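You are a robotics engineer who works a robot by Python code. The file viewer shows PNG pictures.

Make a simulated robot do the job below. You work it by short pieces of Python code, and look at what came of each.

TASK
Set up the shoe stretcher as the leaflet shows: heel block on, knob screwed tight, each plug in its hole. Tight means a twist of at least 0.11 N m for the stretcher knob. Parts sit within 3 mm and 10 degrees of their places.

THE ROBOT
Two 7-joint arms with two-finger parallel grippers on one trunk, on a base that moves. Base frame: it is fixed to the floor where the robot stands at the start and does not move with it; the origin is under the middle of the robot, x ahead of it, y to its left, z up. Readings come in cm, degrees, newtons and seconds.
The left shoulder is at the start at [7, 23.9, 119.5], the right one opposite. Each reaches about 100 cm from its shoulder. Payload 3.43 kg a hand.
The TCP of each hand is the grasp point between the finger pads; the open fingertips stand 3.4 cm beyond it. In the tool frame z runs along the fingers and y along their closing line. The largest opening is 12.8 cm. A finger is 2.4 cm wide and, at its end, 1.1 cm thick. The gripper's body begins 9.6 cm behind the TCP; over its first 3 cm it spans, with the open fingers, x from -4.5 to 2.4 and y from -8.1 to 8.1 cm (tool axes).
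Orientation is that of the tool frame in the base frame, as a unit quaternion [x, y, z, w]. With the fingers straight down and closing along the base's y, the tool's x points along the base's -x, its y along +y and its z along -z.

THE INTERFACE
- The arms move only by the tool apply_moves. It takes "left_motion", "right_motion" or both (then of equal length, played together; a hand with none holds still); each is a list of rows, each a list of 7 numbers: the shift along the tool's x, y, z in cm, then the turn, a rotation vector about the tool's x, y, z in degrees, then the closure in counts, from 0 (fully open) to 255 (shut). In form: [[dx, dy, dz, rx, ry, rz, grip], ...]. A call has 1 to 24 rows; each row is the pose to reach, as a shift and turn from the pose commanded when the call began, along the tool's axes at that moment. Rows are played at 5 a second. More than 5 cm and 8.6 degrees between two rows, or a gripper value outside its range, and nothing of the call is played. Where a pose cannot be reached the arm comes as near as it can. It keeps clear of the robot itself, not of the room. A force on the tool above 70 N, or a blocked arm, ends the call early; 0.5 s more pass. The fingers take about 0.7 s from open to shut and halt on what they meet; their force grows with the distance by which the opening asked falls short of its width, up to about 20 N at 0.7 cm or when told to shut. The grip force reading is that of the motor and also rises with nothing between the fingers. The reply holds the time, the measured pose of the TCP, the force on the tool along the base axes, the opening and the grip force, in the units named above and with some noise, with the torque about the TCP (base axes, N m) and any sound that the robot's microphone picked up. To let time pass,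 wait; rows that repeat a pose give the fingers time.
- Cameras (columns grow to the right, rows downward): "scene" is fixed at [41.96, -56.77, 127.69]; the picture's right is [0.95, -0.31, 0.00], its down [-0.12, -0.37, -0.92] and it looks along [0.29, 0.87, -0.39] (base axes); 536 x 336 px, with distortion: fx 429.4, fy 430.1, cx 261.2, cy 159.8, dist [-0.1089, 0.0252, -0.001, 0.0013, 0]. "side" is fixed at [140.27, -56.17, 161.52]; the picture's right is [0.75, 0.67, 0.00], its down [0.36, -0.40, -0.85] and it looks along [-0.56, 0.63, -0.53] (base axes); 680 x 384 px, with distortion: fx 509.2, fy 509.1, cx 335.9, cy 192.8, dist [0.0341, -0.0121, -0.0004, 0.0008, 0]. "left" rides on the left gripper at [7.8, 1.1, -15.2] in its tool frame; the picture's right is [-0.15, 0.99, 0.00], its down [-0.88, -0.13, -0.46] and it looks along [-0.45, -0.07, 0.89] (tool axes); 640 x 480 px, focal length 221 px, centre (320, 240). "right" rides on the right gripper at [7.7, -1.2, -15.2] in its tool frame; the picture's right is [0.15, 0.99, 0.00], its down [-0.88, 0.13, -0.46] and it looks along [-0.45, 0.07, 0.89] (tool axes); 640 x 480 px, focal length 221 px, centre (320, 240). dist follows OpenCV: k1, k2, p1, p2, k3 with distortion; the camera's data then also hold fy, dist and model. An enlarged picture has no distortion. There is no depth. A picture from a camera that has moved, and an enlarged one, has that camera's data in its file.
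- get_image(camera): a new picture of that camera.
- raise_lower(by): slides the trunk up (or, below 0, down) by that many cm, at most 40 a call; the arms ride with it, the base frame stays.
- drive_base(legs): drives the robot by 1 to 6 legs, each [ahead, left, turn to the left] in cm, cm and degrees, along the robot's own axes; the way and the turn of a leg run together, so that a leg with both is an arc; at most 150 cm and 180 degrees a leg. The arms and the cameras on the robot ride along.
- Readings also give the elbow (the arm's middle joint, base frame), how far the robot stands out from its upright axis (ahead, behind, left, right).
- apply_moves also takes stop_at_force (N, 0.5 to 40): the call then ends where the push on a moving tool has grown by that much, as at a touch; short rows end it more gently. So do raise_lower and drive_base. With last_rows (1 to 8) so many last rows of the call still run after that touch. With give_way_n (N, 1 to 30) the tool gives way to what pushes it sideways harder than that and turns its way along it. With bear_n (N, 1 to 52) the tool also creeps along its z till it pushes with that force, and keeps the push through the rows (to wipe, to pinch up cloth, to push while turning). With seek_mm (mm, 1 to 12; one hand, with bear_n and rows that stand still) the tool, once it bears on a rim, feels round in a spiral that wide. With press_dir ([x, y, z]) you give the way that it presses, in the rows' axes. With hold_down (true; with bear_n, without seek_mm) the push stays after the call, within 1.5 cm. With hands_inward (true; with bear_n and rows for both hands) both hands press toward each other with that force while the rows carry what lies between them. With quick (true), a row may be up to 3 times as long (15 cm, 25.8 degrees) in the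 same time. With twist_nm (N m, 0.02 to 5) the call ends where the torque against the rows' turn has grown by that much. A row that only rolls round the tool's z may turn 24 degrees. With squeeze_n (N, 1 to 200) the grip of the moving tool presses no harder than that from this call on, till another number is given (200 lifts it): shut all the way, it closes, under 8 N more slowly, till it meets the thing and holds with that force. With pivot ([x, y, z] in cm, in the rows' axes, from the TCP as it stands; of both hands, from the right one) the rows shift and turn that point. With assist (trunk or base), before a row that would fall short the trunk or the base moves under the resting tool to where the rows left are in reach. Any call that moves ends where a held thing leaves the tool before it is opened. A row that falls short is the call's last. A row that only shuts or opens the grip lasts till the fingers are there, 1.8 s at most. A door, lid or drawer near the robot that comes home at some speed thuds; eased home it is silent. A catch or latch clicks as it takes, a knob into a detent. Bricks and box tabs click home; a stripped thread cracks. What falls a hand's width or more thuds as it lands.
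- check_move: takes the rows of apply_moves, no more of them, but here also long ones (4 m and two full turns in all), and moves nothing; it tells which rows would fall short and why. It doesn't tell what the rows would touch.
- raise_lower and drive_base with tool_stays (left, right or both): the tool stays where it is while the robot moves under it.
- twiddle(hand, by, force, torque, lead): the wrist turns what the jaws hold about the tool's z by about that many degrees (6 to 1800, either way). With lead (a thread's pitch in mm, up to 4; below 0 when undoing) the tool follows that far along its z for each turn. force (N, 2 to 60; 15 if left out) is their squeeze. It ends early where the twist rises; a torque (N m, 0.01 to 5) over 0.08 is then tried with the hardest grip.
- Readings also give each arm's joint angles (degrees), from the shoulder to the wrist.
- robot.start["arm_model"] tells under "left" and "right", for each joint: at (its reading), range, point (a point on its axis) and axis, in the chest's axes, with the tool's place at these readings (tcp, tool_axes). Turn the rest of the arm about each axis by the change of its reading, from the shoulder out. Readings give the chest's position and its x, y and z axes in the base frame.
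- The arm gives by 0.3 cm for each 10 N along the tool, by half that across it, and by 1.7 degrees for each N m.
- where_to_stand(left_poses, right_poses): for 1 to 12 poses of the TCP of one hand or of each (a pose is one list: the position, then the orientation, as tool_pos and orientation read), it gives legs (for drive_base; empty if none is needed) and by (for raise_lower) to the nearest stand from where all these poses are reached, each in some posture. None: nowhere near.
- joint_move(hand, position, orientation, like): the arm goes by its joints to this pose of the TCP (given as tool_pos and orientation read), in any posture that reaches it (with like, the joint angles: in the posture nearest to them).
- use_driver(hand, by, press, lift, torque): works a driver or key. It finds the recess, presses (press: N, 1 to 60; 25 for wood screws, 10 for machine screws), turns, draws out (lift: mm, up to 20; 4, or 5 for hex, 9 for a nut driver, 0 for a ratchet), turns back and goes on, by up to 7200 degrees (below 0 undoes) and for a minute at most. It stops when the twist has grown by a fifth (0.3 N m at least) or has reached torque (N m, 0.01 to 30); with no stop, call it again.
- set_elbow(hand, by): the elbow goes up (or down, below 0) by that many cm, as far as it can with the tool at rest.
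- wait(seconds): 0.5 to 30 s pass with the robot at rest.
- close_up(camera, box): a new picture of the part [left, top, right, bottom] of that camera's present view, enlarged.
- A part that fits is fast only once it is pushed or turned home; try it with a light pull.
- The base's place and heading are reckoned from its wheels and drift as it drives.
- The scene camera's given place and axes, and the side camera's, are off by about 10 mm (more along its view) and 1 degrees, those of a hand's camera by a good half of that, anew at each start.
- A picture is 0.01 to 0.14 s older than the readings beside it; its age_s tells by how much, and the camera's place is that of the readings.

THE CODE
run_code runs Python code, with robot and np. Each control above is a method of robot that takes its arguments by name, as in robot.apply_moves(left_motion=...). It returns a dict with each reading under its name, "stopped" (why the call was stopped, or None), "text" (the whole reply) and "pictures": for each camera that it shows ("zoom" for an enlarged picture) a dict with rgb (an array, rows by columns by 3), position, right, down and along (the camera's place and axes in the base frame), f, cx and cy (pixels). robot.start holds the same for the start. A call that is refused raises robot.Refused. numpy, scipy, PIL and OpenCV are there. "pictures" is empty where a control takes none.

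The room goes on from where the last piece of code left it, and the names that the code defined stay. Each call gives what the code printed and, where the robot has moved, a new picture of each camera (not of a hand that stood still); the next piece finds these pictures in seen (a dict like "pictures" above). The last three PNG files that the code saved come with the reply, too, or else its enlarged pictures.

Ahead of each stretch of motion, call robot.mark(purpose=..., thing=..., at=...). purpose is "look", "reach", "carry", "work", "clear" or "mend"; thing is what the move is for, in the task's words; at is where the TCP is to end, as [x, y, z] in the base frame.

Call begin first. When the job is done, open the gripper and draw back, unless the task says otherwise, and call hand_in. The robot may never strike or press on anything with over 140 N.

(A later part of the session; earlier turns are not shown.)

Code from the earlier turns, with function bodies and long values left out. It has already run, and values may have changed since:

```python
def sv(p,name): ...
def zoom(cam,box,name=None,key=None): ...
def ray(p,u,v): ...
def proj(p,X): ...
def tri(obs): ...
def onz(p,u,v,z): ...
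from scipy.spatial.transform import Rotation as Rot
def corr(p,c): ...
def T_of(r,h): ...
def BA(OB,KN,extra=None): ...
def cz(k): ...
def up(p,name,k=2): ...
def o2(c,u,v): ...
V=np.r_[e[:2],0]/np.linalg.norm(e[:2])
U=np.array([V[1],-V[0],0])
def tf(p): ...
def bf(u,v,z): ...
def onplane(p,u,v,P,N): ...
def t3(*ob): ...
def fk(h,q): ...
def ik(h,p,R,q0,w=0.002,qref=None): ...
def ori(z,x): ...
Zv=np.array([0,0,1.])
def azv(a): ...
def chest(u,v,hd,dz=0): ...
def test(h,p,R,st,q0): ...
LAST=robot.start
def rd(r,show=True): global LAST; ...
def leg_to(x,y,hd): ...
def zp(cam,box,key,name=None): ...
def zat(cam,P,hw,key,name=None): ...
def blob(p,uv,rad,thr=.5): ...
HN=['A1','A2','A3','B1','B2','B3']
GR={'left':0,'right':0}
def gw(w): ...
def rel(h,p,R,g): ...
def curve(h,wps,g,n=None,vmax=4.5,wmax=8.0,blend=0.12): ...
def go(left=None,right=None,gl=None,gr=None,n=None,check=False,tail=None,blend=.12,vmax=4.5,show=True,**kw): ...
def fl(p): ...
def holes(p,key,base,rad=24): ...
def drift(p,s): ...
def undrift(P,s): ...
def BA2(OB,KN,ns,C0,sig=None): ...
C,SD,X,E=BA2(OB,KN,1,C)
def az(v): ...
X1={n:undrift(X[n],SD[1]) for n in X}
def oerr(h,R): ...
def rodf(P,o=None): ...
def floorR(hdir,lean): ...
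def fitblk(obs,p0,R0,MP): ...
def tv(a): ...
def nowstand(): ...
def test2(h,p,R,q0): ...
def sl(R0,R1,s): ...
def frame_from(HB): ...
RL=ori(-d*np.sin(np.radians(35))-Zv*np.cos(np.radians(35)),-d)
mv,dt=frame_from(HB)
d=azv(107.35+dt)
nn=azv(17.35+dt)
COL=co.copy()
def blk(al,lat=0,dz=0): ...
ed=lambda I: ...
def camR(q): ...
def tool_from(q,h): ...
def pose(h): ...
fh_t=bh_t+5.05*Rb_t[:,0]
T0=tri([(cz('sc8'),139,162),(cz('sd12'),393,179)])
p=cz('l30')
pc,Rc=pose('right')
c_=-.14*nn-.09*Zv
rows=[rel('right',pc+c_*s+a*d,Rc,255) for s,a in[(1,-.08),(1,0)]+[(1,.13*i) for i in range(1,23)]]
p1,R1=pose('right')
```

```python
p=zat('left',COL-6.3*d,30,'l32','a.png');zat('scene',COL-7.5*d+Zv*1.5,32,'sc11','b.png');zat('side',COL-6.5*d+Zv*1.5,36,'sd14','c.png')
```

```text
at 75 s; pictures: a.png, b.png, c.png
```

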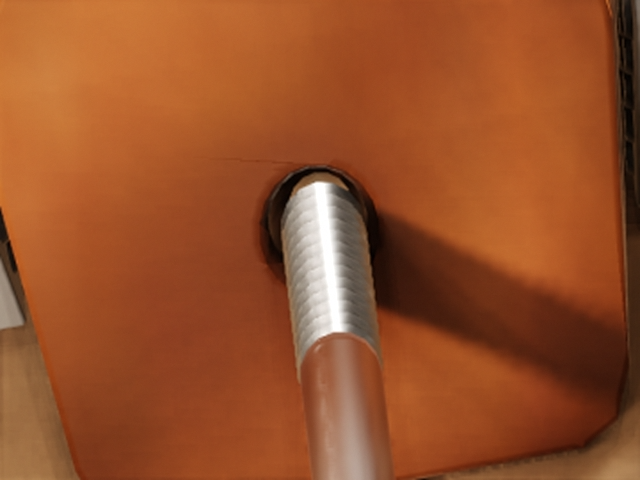

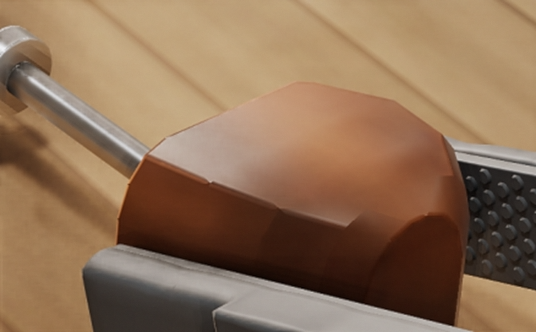

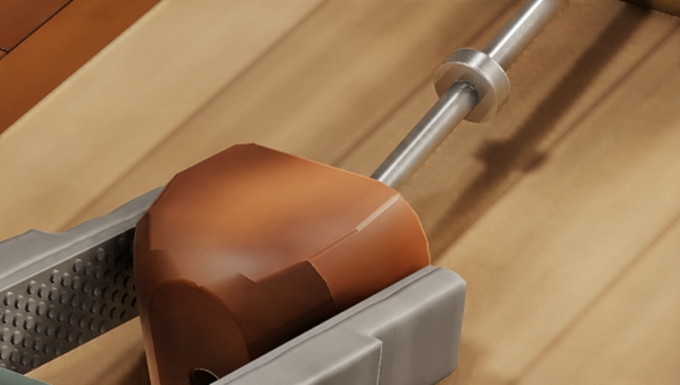

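```python
P,e=tri([(cz('sc11'),209,182),(cz('sd14'),176,175)]);print(rodf(P,T0[0]),P[2]-tri([(cz('sc5'),212,105),(cz('sd6'),247,117)])[0][2])
pc,Rc=pose('right')
r=rd(robot.apply_moves(right_motion=[[0,0,0,0,0,0,255]]*3,bear_n=12,seek_mm=2,press_dir=fl(Rc.T@d)));print(r['text'][-500:])
p1,R1=pose('right');print(rodf(p1+R1@fh_t),oerr('right',Rc))
zp('right',[255,190,395,295],'r33','a.png');zat('left',COL-2.5*d,55,'l33','b.png');zat('scene',COL-4*d+Zv*1.5,40,'sc12','c.png')
```

```text
[-3.483 -2.446  3.023] 0.07202375271060646
t 99.5 stopped: None
  left [62.63 14.83 88.97] tf [ 9.7  29.86 88.97] F [-3.1, 8.2, 0.3] T [0.09, -0.01, 0.09] w 9.35 g 20.1 q [70.0, 42.1, -73.2, 79.9, -73.6, 75.0, -66.6] el [-25.  52. 109.]
  right [68.63 -3.55 88.58] tf [11.88 10.65 88.58] F [0.9, -8.6, -0.4] T [-0.07, 0.06, 0.01] w 5.98 g 20.4 q [43.7, 29.1, -50.8, 92.4, -83.1, 48.5, -52.4] el [ -6. -39.  94.]
per_force: 20.4
right_joint angles: [43.7, 29.1, -50.8, 92.4, -83.1, 48.5, -52.4]
right_elbow: [61.25, -55.43, 93.59]
right joints allow a turn about the tool's z of: [330.0, -120.0]
the right tool went since the first touch: [-0.02, 0.34, 0.09]
trunk travel left (down, up): [-68.1, 25.9]
robot x, y, heading: [11.31, -32.29, 25.7]
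stands out: [74.8, 29.9, 58.6, 51.2]
chest position: [11.56, -32.13, 120.04]
chest axes: [[0.9003, 0.4353, -0.0044], [-0.4353, 0.9003, -0.0004], [0.0038, 0.0023, 1.0]]
[0.278 0.058 0.08 ] [-0.21 -1.73  0.39]
at 99 s; pictures: scene, right, left, side, a.png, b.png, c.png
```

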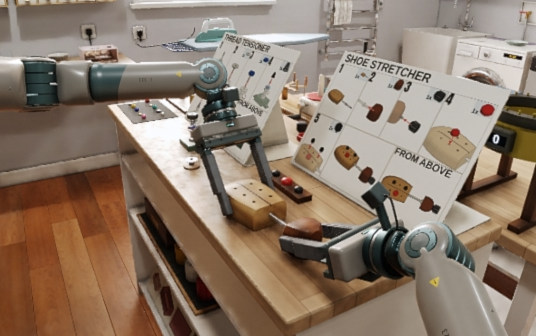

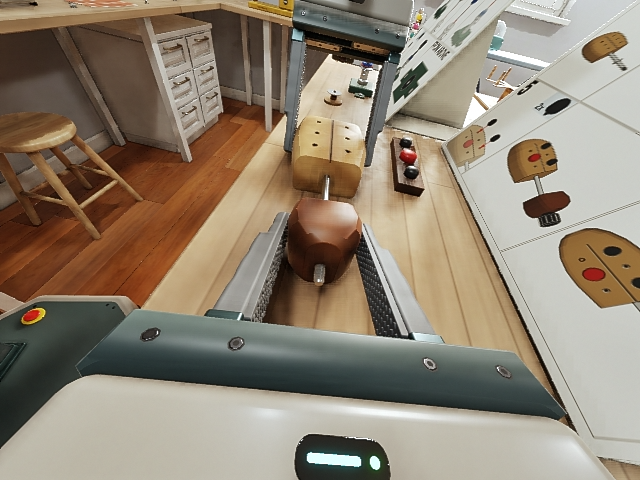

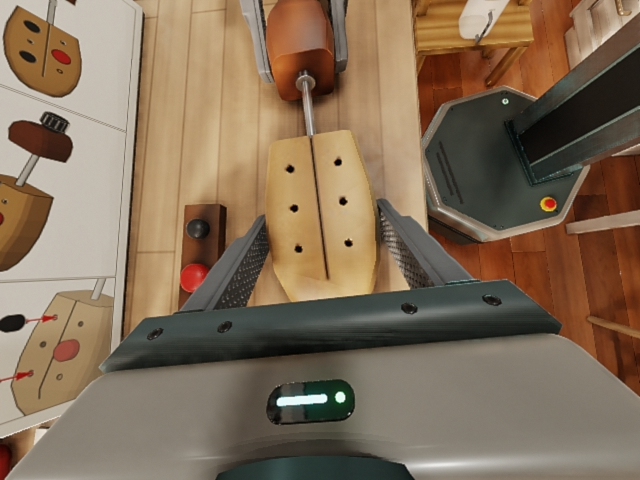

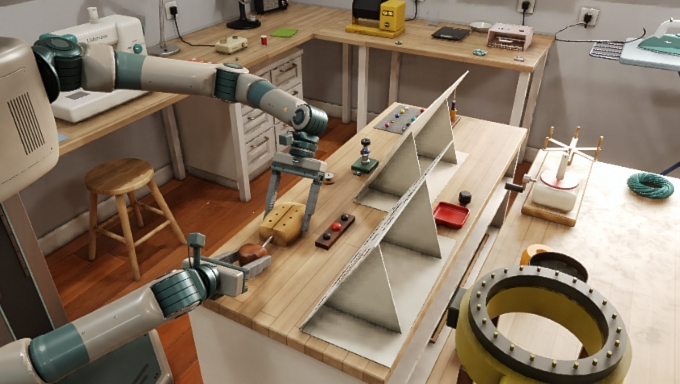

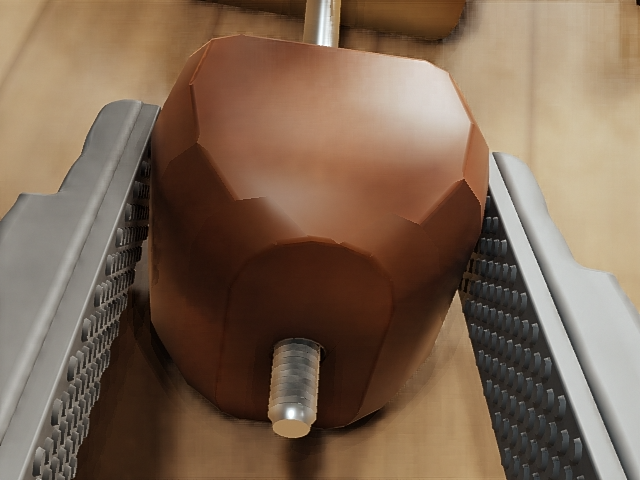

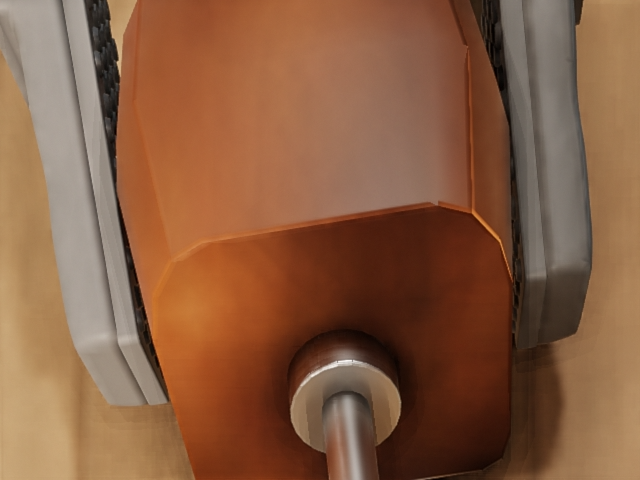

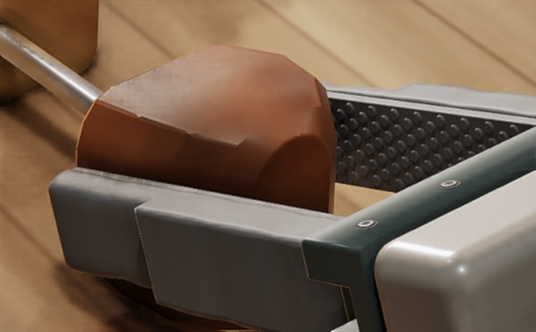

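```python
zp('side',[440,178,535,232],'sd15','a.png');zp('scene',[270,85,335,150],'sc13','b.png')
p=cz('sd2');K=X['knob'];print('knob top',tf(K))
for u,v in[(333,160),(405,152)]: 
    o,dd=ray(p,u,v);print('radius',np.linalg.norm(np.cross(K-1.2*Zv-o,dd)))
for u,v in[(232,174),(394,213),(354,302)]: print('tray rim',tf(onz(p,u,v,87.2)))
print('crank end',tf(tri([(cz('sd2'),590,88),(cz('sc2'),208,128)])[0]),tri([(cz('sd2'),590,88),(cz('sc2'),208,128)])[1])
print('crank hub',tf(tri([(cz('sd5'),536,280),(cz('sc2'),268,77)])[0]))
print('swift pin',tf(tri([(cz('sd5'),592,164),(cz('sc3'),510,8)])[0]),tri([(cz('sd5'),592,164),(cz('sc3'),510,8)])[1])
g=corr(robot.get_image(camera='scene')['pictures']['scene'],C['scene'])
print('L2 top near',tf(onplane(g,299,51,bf(0,47.5,0),V)),tf(tri([(g,299,51),o2('right',1052,762)])[0]))
print('L2 top far',tf(tri([(g,228,33),o2('side',937,142)])[0]))
zp('scene',[200,20,330,110],'sc14','c.png')
```

```text
knob top [45.098 61.411 87.843]
radius 1.7615936534907044
radius 1.7729182322609123
tray rim [40.312 55.182 87.2  ]
tray rim [48.078 55.663 87.2  ]
tray rim [48.608 47.909 87.2  ]
crank end [52.107 79.536 82.806] [0.43, 0.43]
crank hub [57.292 80.023 86.094]
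swift pin [60.042 89.155 97.358] [1.41, 1.41]
L2 top near [ 33.142  47.5   111.416] [ 30.563  43.328 112.478]
L2 top far [ 34.164  88.418 111.341]
at 99 s; pictures: a.png, b.png, c.png
```

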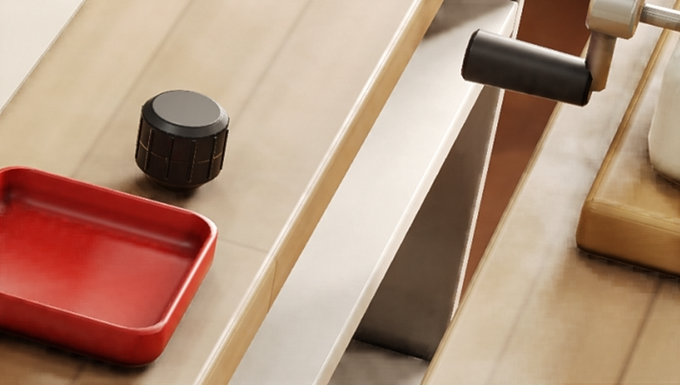

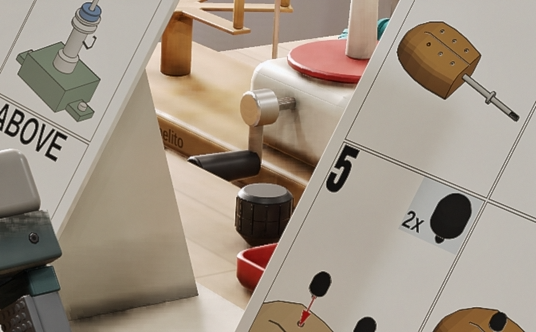

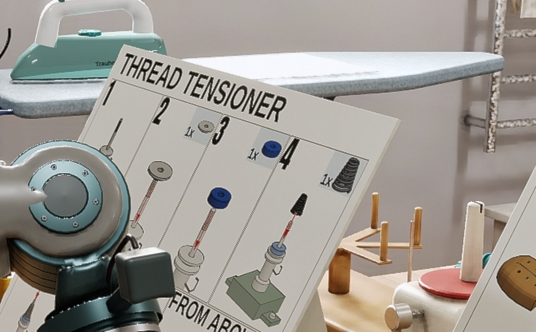

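```python
pc,Rc=pose('right');pl_,Rl_=pose('left')
RK0=ori(-Zv,tv(59));tR=bf(11,-22,100)
robot.mark(purpose='clear',thing='heel block',at=fl(tR))
n=14;GR['right']=gw(7.8);GR['left']=0
b0=rel('right',pc-.55*d,Rc,255);b1=rel('right',pc-.55*d,Rc,gw(7.8))
RR=curve('right',[(pc-Rc[:,2]*7+Zv*1.0,Rc),(tR,RK0)],gw(7),n,blend=.1)
RR[0]=rel('right',pc-.55*d-Rc[:,2]*.6,Rc,gw(7.8))
LL=curve('left',[(pl_-Rl_[:,2]*9,Rl_),(pl_-Rl_[:,2]*10+Zv*3-U*5,Rl_)],0,n)
M={'right_motion':[b0,b1]+RR,'left_motion':[[0]*6+[255],[0]*7]+LL}
print(np.array(M['right_motion'])[:6].round(1))
r=rd(robot.apply_moves(**M));GR['right']=gw(7)
zat('side',COL-2*d,55,'sd16','a.png');zat('scene',COL-2*d,55,'sc15','b.png')
```

```text
[[ -0.2  -0.   -0.5   0.    0.    0.  255. ]
 [ -0.2  -0.   -0.5   0.    0.    0.   99.6]
 [ -0.2  -0.   -1.1   0.    0.    0.   99.6]
 [  0.5   0.   -4.1  -0.1  -0.2   0.1 102.6]
 [  0.7  -0.2  -7.6  -0.9  -3.    1.5 104. ]
 [  0.6  -0.5 -10.6  -2.5  -7.9   4.1 105.5]]
t 104.1 stopped: None
  left [ 56.26  18.89 100.13] tf [  4.27  35.12 100.13] F [-0.1, 0.0, -0.1] T [0.02, -0.02, 0.01] w 12.75 g 0.0 q [76.1, 52.2, -68.9, 88.7, -67.8, 83.9, -63.4] el [-30.  56. 115.]
  right [ 74.18 -35.32 100.25] tf [ 10.95 -21.59 100.25] F [-1.0, 0.7, -1.0] T [0.0, 0.0, 0.03] w 7.07 g 0.0 q [78.2, 52.4, -67.8, 111.6, -91.0, 104.6, 13.0] el [ -3. -52. 116.]
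at 104 s; pictures: scene, right, left, side, a.png, b.png
```

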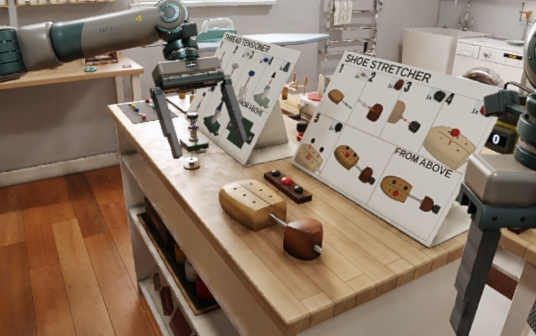

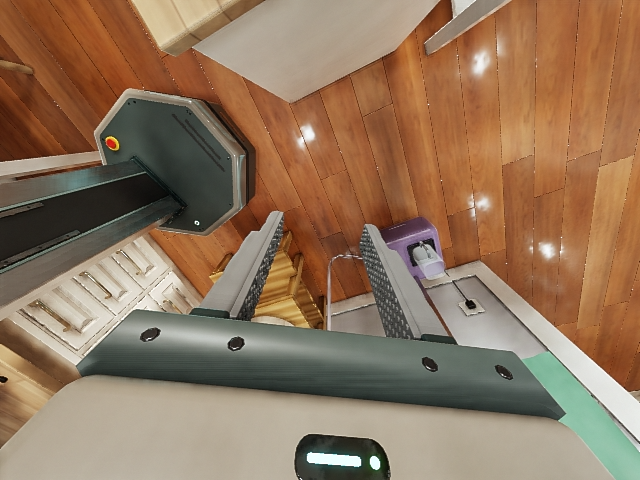

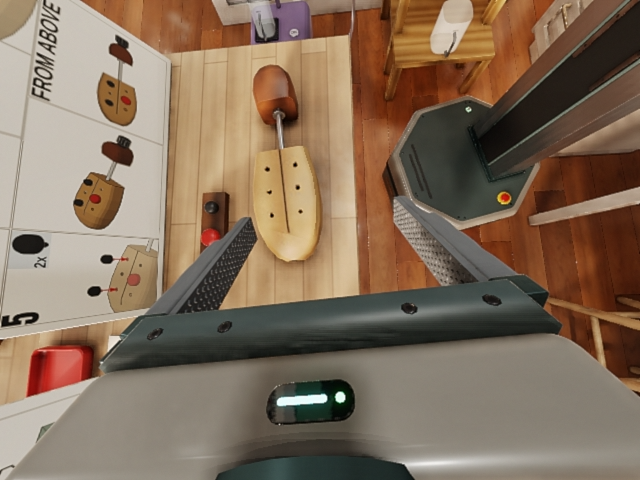

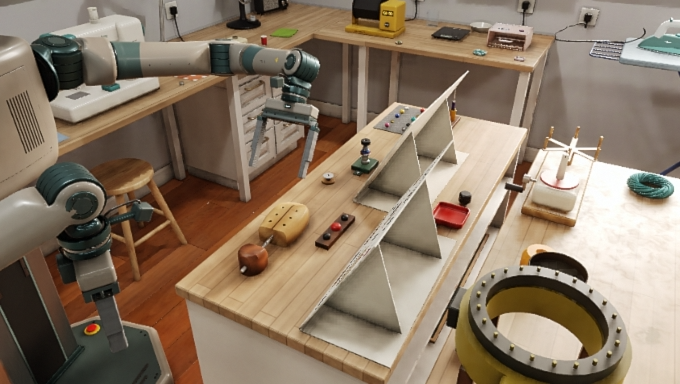

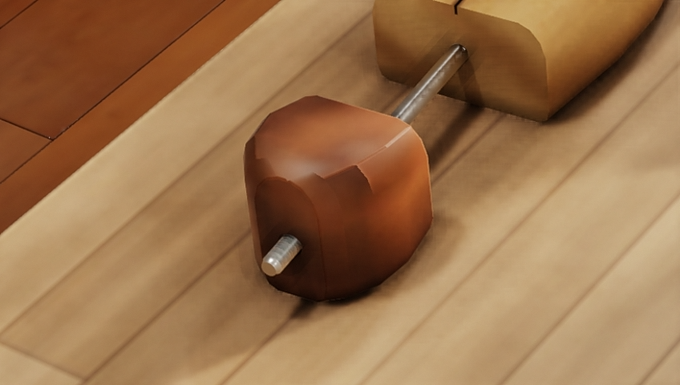

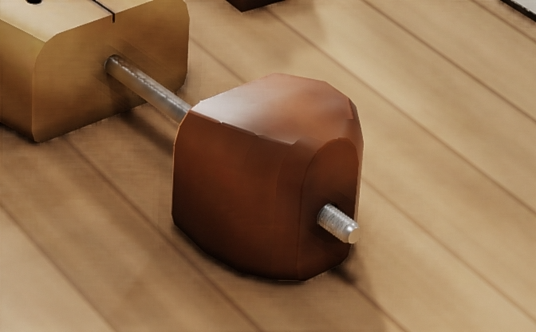

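```python
KW=X['knob'].copy()
robot.mark(purpose='reach',thing='stretcher knob',at=fl([KW[0],KW[1],89.1]))
r=rd(robot.raise_lower(by=22))
A=bf(-36.5,60,0)
r=rd(robot.drive_base(legs=[leg_to(A[0],A[1],11.58+45)]));print(r['robot x, y, heading'],r['chest position'])
zat('right',KW,45,'r34','a.png')
```

```text
t 107.7 stopped: None
  left [ 56.15  19.12 121.88] tf [  4.21  35.37 121.88] F [-0.2, 0.5, -0.3] T [0.0, 0.01, 0.0] w 12.75 g 0.1 q [76.7, 52.4, -69.2, 88.7, -67.4, 84.1, -63.3] el [-30.  57. 136.]
  right [ 74.24 -35.25 122.24] tf [ 11.02 -21.53 122.24] F [0.9, -0.6, -0.1] T [0.01, 0.0, 0.01] w 7.07 g 0.1 q [79.4, 52.5, -68.5, 111.5, -90.3, 104.6, 13.1] el [ -2. -52. 137.]
t 112.0 stopped: None
  left [ 26.17 102.67 121.94] tf [ -8.4  123.23 121.94] F [1.2, -0.3, -0.1] T [0.01, -0.01, -0.04] w 12.75 g 0.0 q [76.7, 52.4, -69.2, 88.8, -67.4, 84.1, -63.1] el [-49. 126. 136.]
  right [ 68.07  63.55 122.22] tf [ 24.8   76.5  122.22] F [-0.8, 0.2, -0.7] T [-0.01, -0.04, -0.01] w 7.07 g 0.2 q [79.4, 52.5, -68.5, 111.5, -90.2, 104.6, 13.2] el [ 27.  44. 138.]
[11.34, 35.68, 54.3] [11.26, 36.56, 141.77]
at 112 s; pictures: scene, right, left, side, a.png
```

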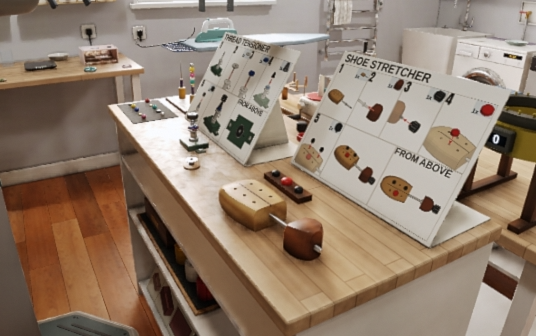

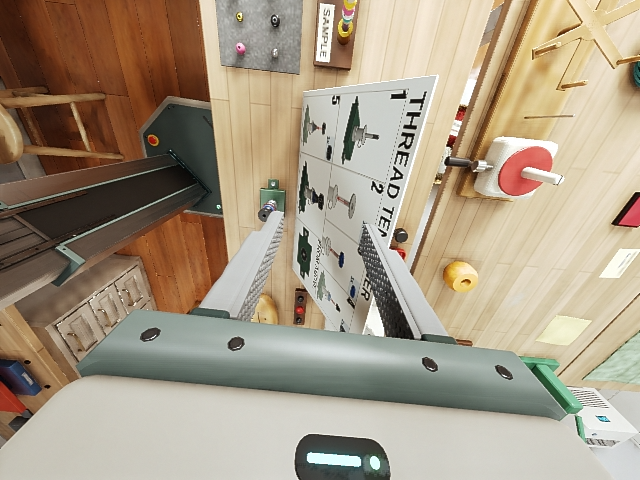

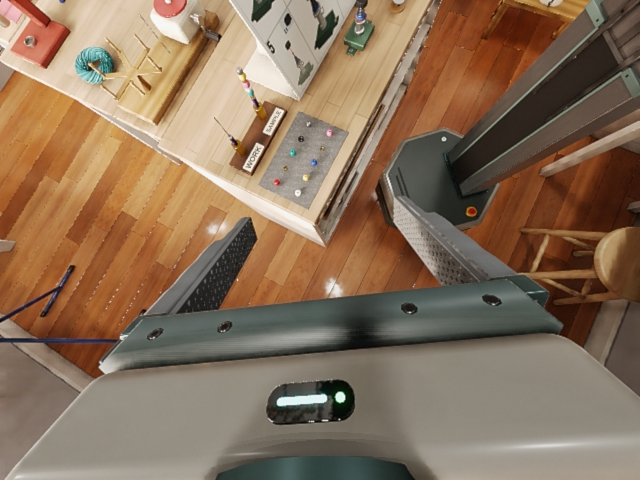

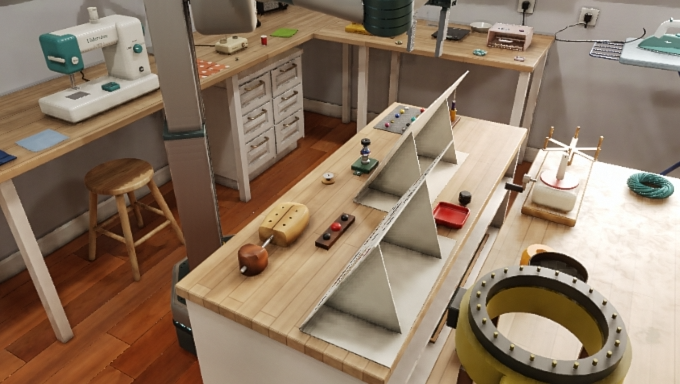

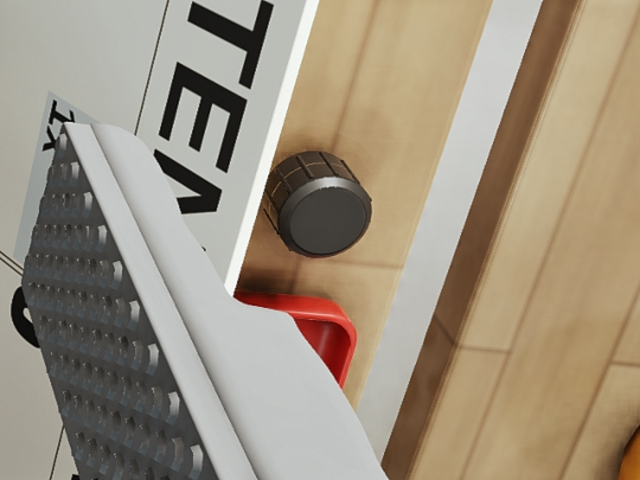

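```python
K=onz(cz('r34'),328,221,88.05);print('knob',tf(K))
g=corr(robot.get_image(camera='right')['pictures']['right'],C['right'])
E1=onz(g,439,76,111.4);E2=onz(cz('r34'),228,292,111.4);E3=onz(cz('r34'),318,3,111.4);print(tf(E1),tf(E2),tf(E3))
dr=K-KW;dr[2]=0
edges=[(bf(33.2,47.5,111.4)+dr,bf(34.2,89.8,111.4)+dr),(bf(44.5,2,111.4)+dr,bf(44.5,44.6,111.4)+dr)]
def segd(a,b,c,e):
    s=np.linspace(0,1,60)[:,None];return np.linalg.norm((a+s*(b-a))[:,None]-(c+s*(e-c))[None],axis=2).min()
def clear(el,wr): return [round(float(segd(np.array(el),np.array(wr),*e_)),1) for e_ in edges]
RK=ori(-Zv,tv(90))
def pred(h,p,R,q0):
    x,y,hd=LAST['robot x, y, heading'];Rc=Rot.from_euler('z',hd,degrees=True).as_matrix();c=np.array(LAST['chest position'])
    q,e=ik(h,Rc.T@(p-c),Rc.T@R,q0);P=fk(h,q)[2];return q,Rc@P[3]+c,Rc@P[5]+c
q=LAST['right_joint angles']
for z in(118,106,96,89.1):
    q,el,wr=pred('right',np.r_[K[:2],z],RK,q);print(z,q.round(0),tf(el).round(0),clear(el,wr))
```

```text
knob [44.954 62.444 88.05 ]
[ 33.917  90.094 111.4  ] [ 33.56   71.548 111.4  ] [ 33.74   77.202 111.4  ]
118 [ 77.  64. -70.  83. -97.  97. -30.] [ 26.  35. 138.] [28.1, 30.0]
106 [  66.   63.  -73.   80. -100.   84.  -31.] [ 25.  35. 134.] [20.2, 21.9]
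96 [  59.   59.  -75.   73. -102.   74.  -33.] [ 25.  37. 130.] [12.5, 15.6]
89.1 [  54.   54.  -76.   65. -102.   67.  -37.] [ 24.  40. 126.] [7.5, 12.6]
at 112 s; pictures: none, as the robot has not moved
```

```python
W=[(np.r_[K[:2],119.5]-U*1.0+V*1.0,RK),(np.r_[K[:2],102],RK)]
r=go(right=W,gr=gw(6),blend=.1)
p1,R1=pose('right');print(p1-W[-1][0],oerr('right',RK),r['chest position'])
print(clear(r['right_elbow'],p1+Zv*23.6))
q,el,wr=pred('right',np.r_[K[:2],89.1],RK,LAST['right_joint angles']);print(tf(el),clear(el,wr))
zat('right',K,42,'r35','a.png');zp('side',[400,20,560,230],'sd17','b.png')
```

```text
t 115.6 stopped: None
  left [ 26.44 102.63 122.14] tf [ -8.14 123.14 122.14] F [-0.1, 1.3, 0.3] T [0.03, 0.0, -0.01] w 12.75 g 0.0 q [76.6, 52.4, -69.3, 88.9, -67.5, 83.9, -63.2] el [-49. 126. 137.]
  right [ 90.77  53.47 102.05] tf [ 45.02  62.07 102.05] F [-0.4, -0.6, 0.2] T [0.04, 0.02, 0.0] w 6.07 g 0.0 q [63.1, 62.1, -74.1, 79.0, -100.6, 79.5, -31.4] el [ 25.  35. 132.]
[ 0.081 -0.325 -0.008] [-0.02  0.01  0.14] [11.56, 36.39, 141.96]
[17.2, 19.1]
[ 24.21   39.477 126.34 ] [7.6, 12.6]
at 116 s; pictures: scene, right, side, a.png, b.png
```

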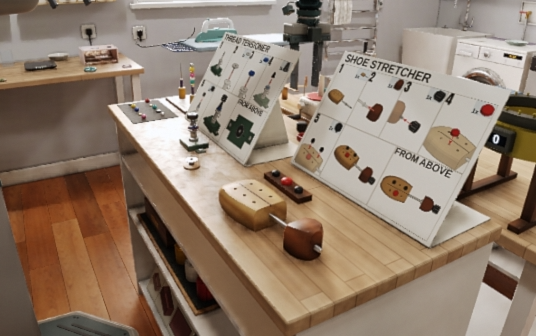

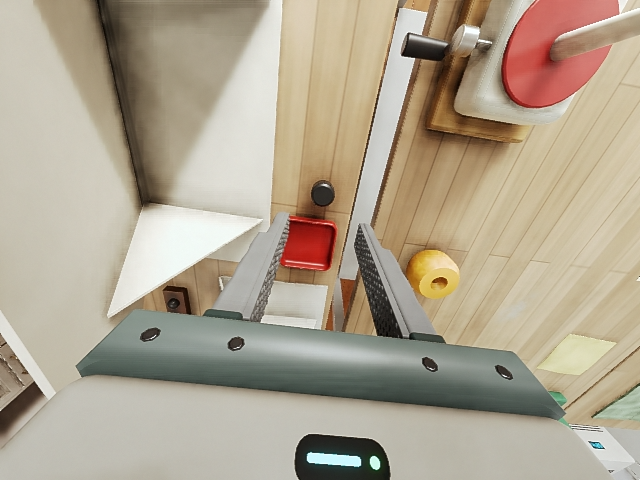

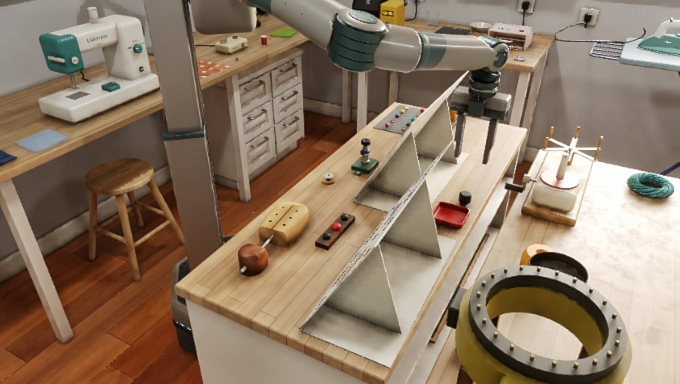

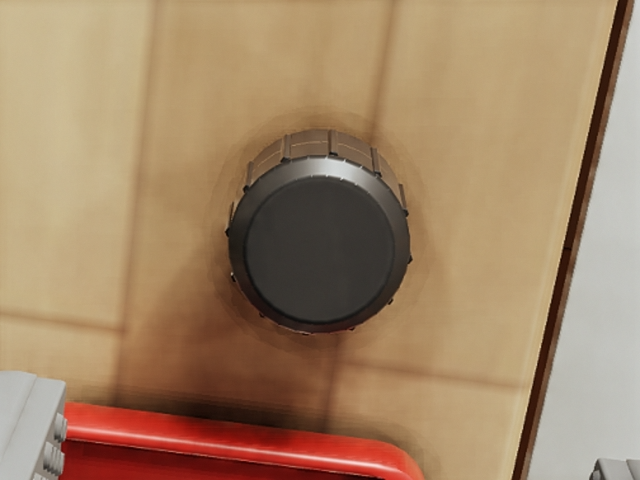

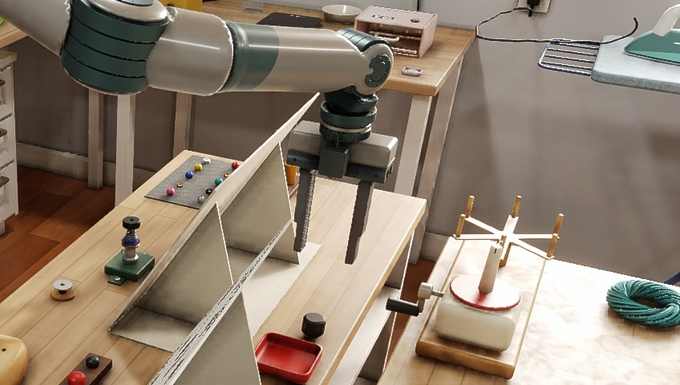

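```python
K2,e=tri([(cz('r34'),328,221),(cz('r35'),320,249)]);print(tf(K2),e);K=onz(cz('r35'),320,249,88.05);print(tf(K))
r=go(right=[(np.r_[K[:2],92.6],RK)],gr=gw(5.4),n=6)
p1,R1=pose('right');print(p1-K,oerr('right',RK),clear(r['right_elbow'],p1+Zv*23.6))
zat('right',K,55,'r36','a.png');zp('side',[400,50,560,230],'sd18','b.png');zp('scene',[230,0,350,90],'sc16','c.png')
```

```text
[44.911 62.446 88.126] [0.03, 0.03]
[44.901 62.394 88.05 ]
t 117.3 stopped: None
  left [ 26.42 102.63 122.14] tf [ -8.16 123.14 122.14] F [-0.3, -1.2, 0.8] T [0.04, 0.02, 0.03] w 12.75 g 0.0 q [76.6, 52.4, -69.3, 88.9, -67.5, 83.9, -63.2] el [-49. 126. 137.]
  right [90.49 54.03 92.43] tf [44.86 62.67 92.43] F [-1.2, 1.0, -0.1] T [0.0, 0.03, 0.0] w 5.36 g 0.1 q [56.2, 56.6, -75.4, 70.2, -102.6, 70.6, -34.1] el [ 24.  38. 128.]
[-0.082  0.329  4.46 ] [-0.06  0.16  0.03] [10.0, 14.0]
at 117 s; pictures: scene, right, side, a.png, b.png, c.png
```

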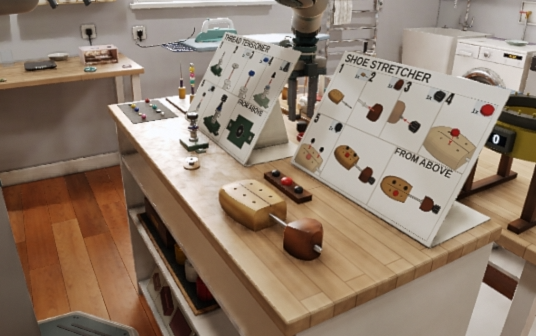

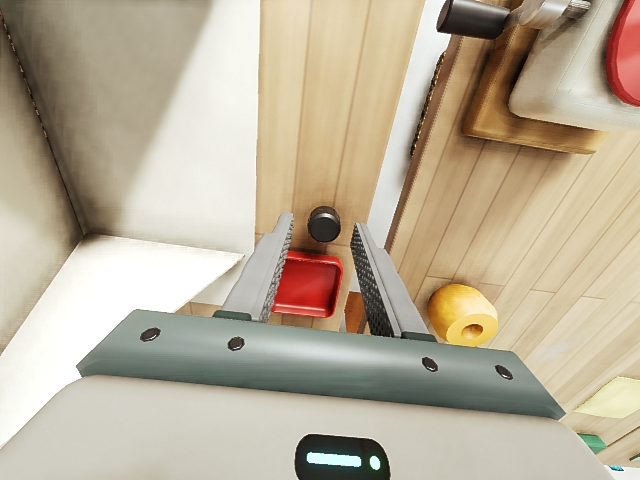

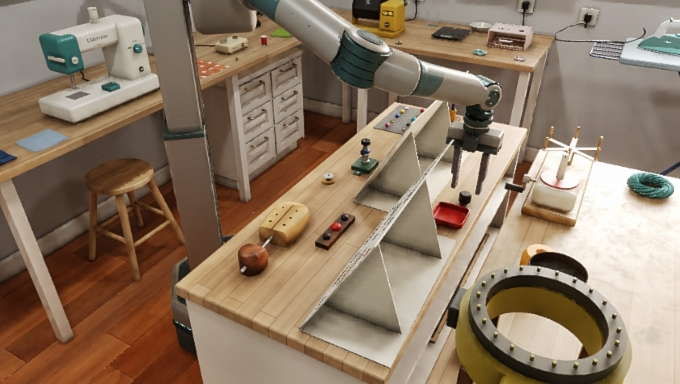

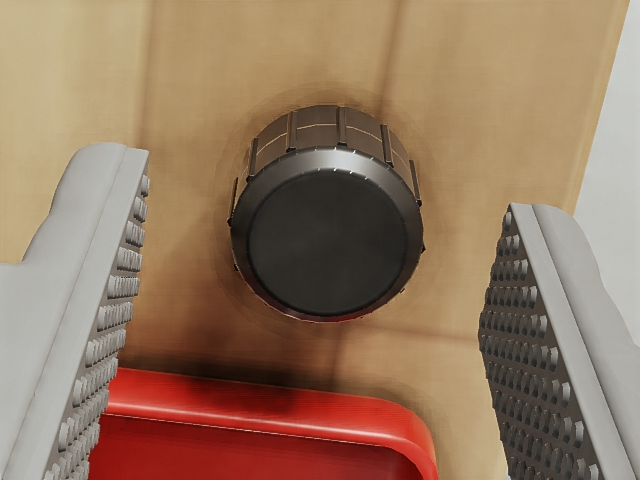

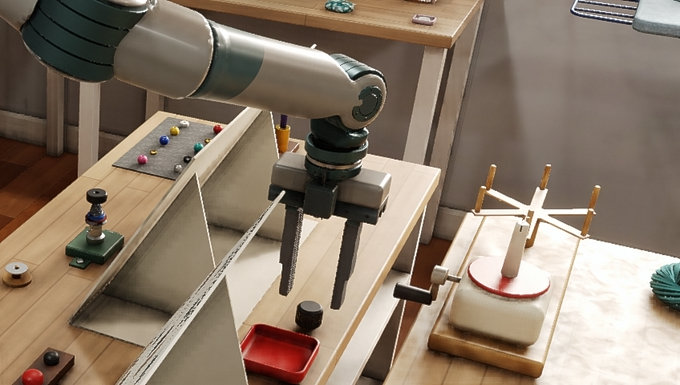

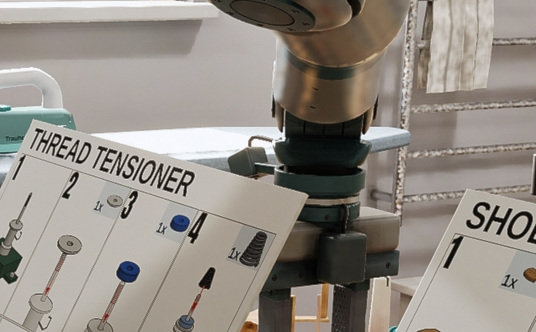

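```python
K3=onz(cz('r36'),328,243,88.08);off=R1.T@(K3-p1);print(tf(K3),off)
print('fingertips',proj(cz('r36'),p1+R1@[1.2,-2.68,3.4]),proj(cz('r36'),p1+R1@[1.2,2.68,3.4]),proj(cz('r36'),p1+R1@[-1.2,2.68,3.4]))
tgt=np.r_[K3[:2],89.15]
robot.mark(purpose='reach',thing='stretcher knob',at=fl(tgt))
r=go(right=[(tgt,R1)],gr=gw(5.0),n=4,tail={'right':[255]})
p1,R1=pose('right');print(p1-tgt,clear(r['right_elbow'],p1+Zv*23.6))
zp('right',[275,205,375,280],'r37','a.png');zat('side',KW+Zv,30,'sd19','b.png')
```

```text
[45.006 62.421 88.08 ] [-0.309  0.133  4.43 ]
fingertips [158.923 155.696] [508.206 203.861] [476.333 340.247]
t 119.6 stopped: None
  left [ 26.43 102.63 122.14] tf [ -8.15 123.14 122.14] F [0.4, -0.4, -0.1] T [0.04, 0.03, -0.01] w 12.75 g 0.1 q [76.6, 52.4, -69.3, 88.9, -67.5, 83.9, -63.2] el [-49. 126. 137.]
  right [90.75 53.84 89.2 ] tf [45.07 62.44 89.2 ] F [0.7, 0.0, -0.5] T [0.02, 0.01, 0.0] w 3.11 g 19.9 q [53.8, 54.7, -75.5, 66.0, -102.5, 67.2, -36.4] el [ 24.  39. 127.]
[ 0.028 -0.11   0.076] [7.7, 12.4]
at 120 s; pictures: scene, right, side, a.png, b.png
```

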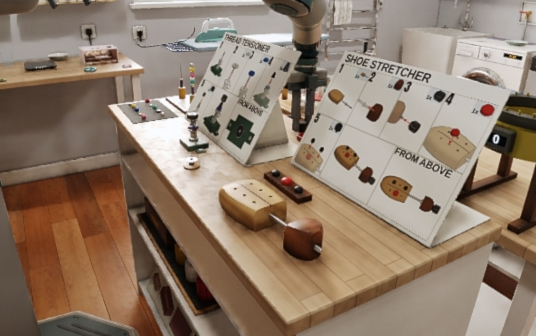

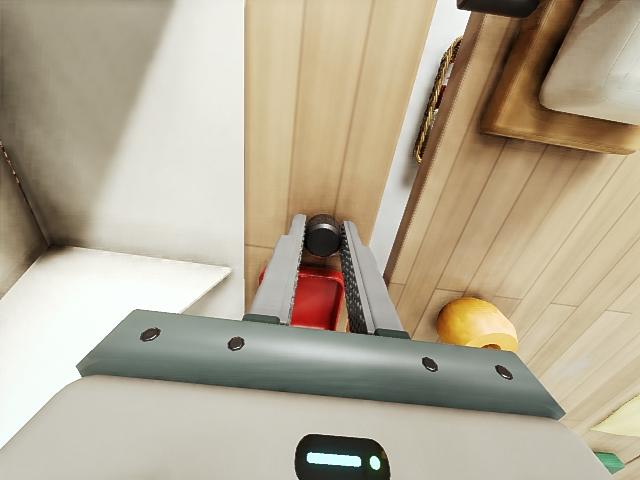

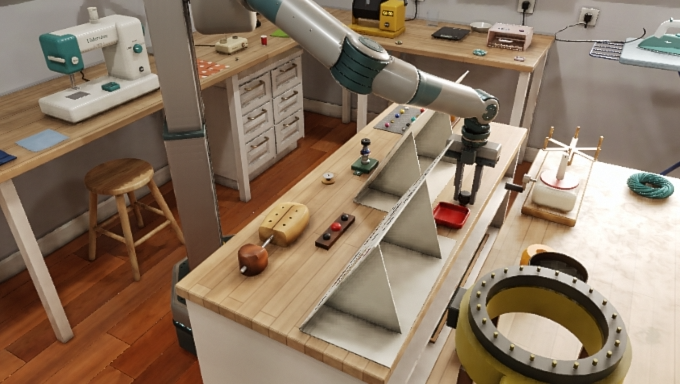

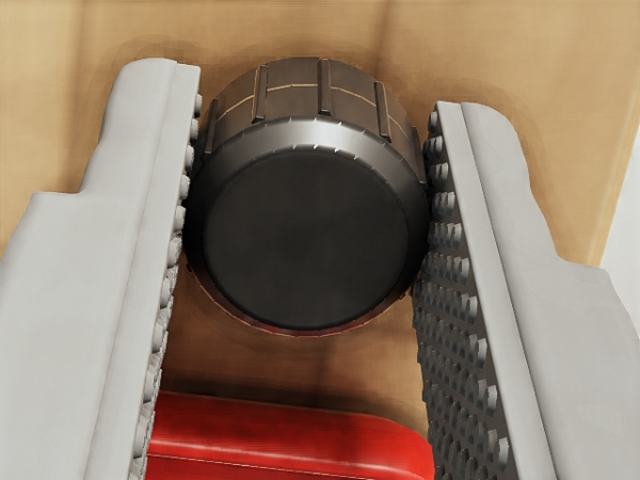

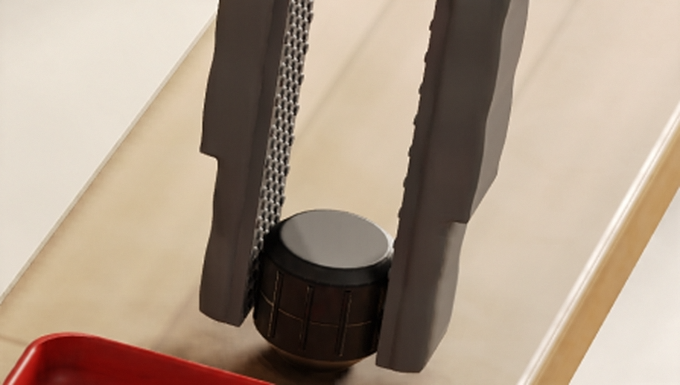

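```python
kt=R1.T@(onz(cz('r37'),306,240,88.08)-p1);print('knob top in tool',kt)
print('tips',proj(cz('r37'),p1+R1@[1.2,-1.56,3.4]),proj(cz('r37'),p1+R1@[1.2,1.56,3.4]))
robot.mark(purpose='carry',thing='stretcher knob',at=fl(bf(13,-4,87.4)))
W=[(np.r_[p1[:2],120.5],R1),(bf(27,66,122),R1)]
r=go(right=W,blend=.1)
zp('right',[275,205,375,280],'r38','a.png')
for st in[(-42,6,5,0),(-40,10,0,0),(-44,4,10,0),(-42,6,5,-8)]:
    print(st)
    q=test('right',bf(13,-4,87.4),ori(d,Zv),st,[44,29,-51,92,-83,48,-52])
    test('left',bf(10.5,20.3,88.9),RL,st,[70,42,-73,80,-73,75,-66])
    test('left',bf(21.3,29,89.5),ori(-Zv,-V),st,[70,42,-73,80,-73,75,-66])
    test('right',bf(21.3,37.7,89.5),ori(-Zv,V),st,[90,7,-100,85,-90,80,-25])
```

```text
knob top in tool [-0.015 -0.069  1.146]
tips [211.338  72.08 ] [434.964 102.917]
t 123.1 stopped: None
  left [ 26.42 102.67 122.13] tf [ -8.15 123.18 122.13] F [-0.8, 0.8, 0.7] T [0.02, 0.0, 0.0] w 12.75 g 0.1 q [76.7, 52.4, -69.2, 88.8, -67.4, 84.1, -63.2] el [-49. 126. 136.]
  right [ 72.21  53.75 121.77] tf [ 26.89  66.07 121.77] F [0.3, -0.4, -0.1] T [-0.03, -0.02, 0.02] w 3.11 g 20.0 q [78.6, 67.5, -69.3, 118.4, -89.1, 101.0, 2.7] el [ 25.  33. 139.]
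(-42, 6, 5, 0)
right [ 20.  36. -25.  90. -51.  71. -85.] 0.0 elbow [-16. -40.  87.] wrist [ 15. -27.  87.]
left [ 64.  45. -73. 114. -92.  63. -27.] 0.0 elbow [-10.  61. 106.] wrist [  9.  34. 108.]
left [ 81.  32. -86.  91. -97.  89. -37.] 0.0 elbow [ -1.  54. 114.] wrist [ 21.  29. 113.]
right [ 83. -23. -90.  38. -96.  84. -24.] 2.23 elbow [  3.   6. 115.] wrist [ 20.  35. 113.]
(-40, 10, 0, 0)
right [ 22.  36. -28.  89. -50.  75. -86.] 0.0 elbow [-17. -38.  88.] wrist [ 15. -27.  87.]
left [ 60.  48. -71. 122. -99.  63. -17.] 0.0 elbow [ -6.  64. 105.] wrist [  9.  34. 108.]
left [ 79.  37. -85.  99. -98.  90. -28.] 0.0 elbow [  3.  57. 113.] wrist [ 21.  29. 113.]
right [ 83. -23. -90.  45. -96.  86. -22.] 1.51 elbow [  5.   6. 115.] wrist [ 20.  36. 113.]
(-44, 4, 10, 0)
right [ 17.  38. -21.  91. -51.  69. -85.] 0.0 elbow [-16. -41.  87.] wrist [ 15. -27.  87.]
left [ 67.  39. -75. 106. -88.  65. -34.] 0.0 elbow [-13.  59. 107.] wrist [  9.  34. 108.]
left [ 83.  25. -88.  80. -96.  88. -44.] 0.0 elbow [ -5.  51. 115.] wrist [ 21.  29. 113.]
right [ 84. -23. -90.  28. -95.  84. -29.] 1.85 elbow [  1.   8. 116.] wrist [ 20.  36. 113.]
(-42, 6, 5, -8)
right [ 23.  40. -24.  99. -50.  67. -75.] 0.0 elbow [-15. -42.  82.] wrist [ 15. -27.  87.]
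left [ 72.  46. -72. 117. -86.  67. -23.] 0.0 elbow [ -9.  62. 103.] wrist [  9.  34. 108.]
left [ 88.  33. -84.  91. -92.  94. -36.] 0.0 elbow [ -1.  54. 111.] wrist [ 21.  29. 113.]
right [ 91. -23. -90.  38. -89.  88. -24.] 2.09 elbow [  3.   6. 112.] wrist [ 20.  35. 113.]
at 123 s; pictures: scene, right, side, a.png
```

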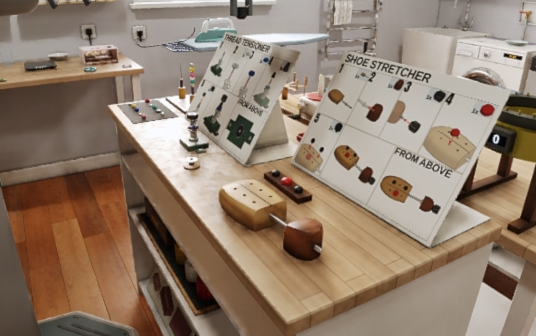

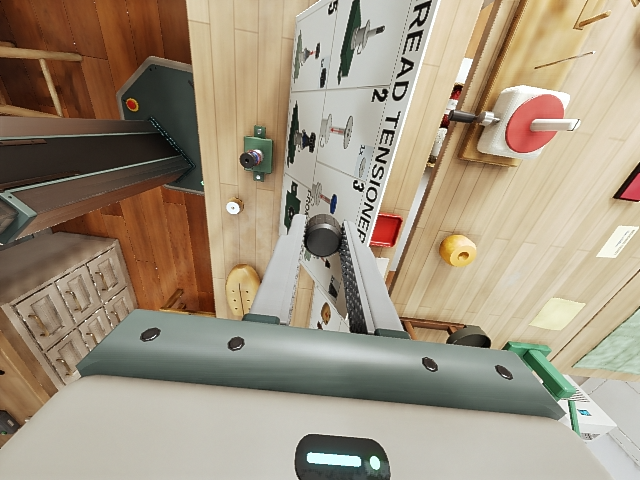

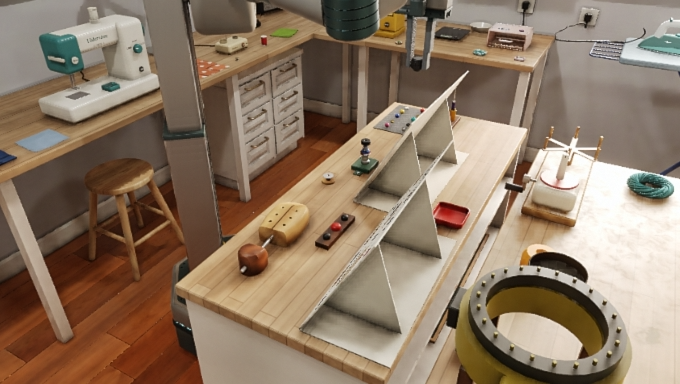

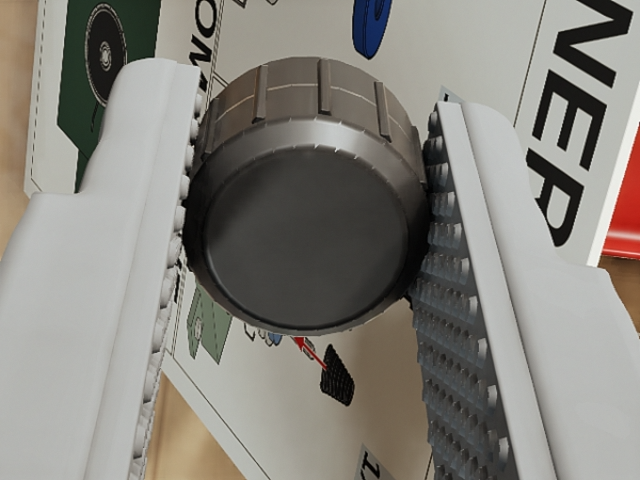

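```python
A=bf(-43.5,7,0)
r=rd(robot.drive_base(legs=[leg_to(A[0],A[1],11.58+6)]));print(r['robot x, y, heading'])
p=zat('left',mv(np.mean([X1[n] for n in HN],0)),70,'l34','a.png')
p1,R1=pose('left');print([tf(p1+R1@[x,y,z]-22*Zv).round(1) for x,y,z in[(0,8.1,-9.6),(0,8.1,-15),(0,-8.1,-15),(0,7.5,3.4),(9,0,-15),(0,0,-23.6)]])
```

```text
t 127.0 stopped: None
  left [ 66.69  26.74 121.99] tf [ 16.06  40.72 121.99] F [0.2, 0.7, 0.5] T [-0.01, 0.0, -0.02] w 12.75 g 0.0 q [76.7, 52.4, -69.2, 88.8, -67.4, 84.1, -63.2] el [-14.  67. 136.]
  right [ 74.14 -39.9  121.78] tf [  9.99 -26.06 121.78] F [0.6, 0.0, 0.7] T [-0.02, -0.02, 0.0] w 3.11 g 20.0 q [78.6, 67.6, -69.3, 118.3, -89.1, 101.0, 2.6] el [-12. -52. 139.]
[14.84, -16.98, 17.1]
[array([  8.3,  46.6, 107.9]), array([  8.4,  49.6, 112.3]), array([ 24.6,  48.8, 112.3]), array([ 8.5, 39.2, 97.2]), array([ 16.1,  41.8, 117.4]), array([ 16.8,  54.1, 119.4])]
at 127 s; pictures: scene, right, left, side, a.png
```

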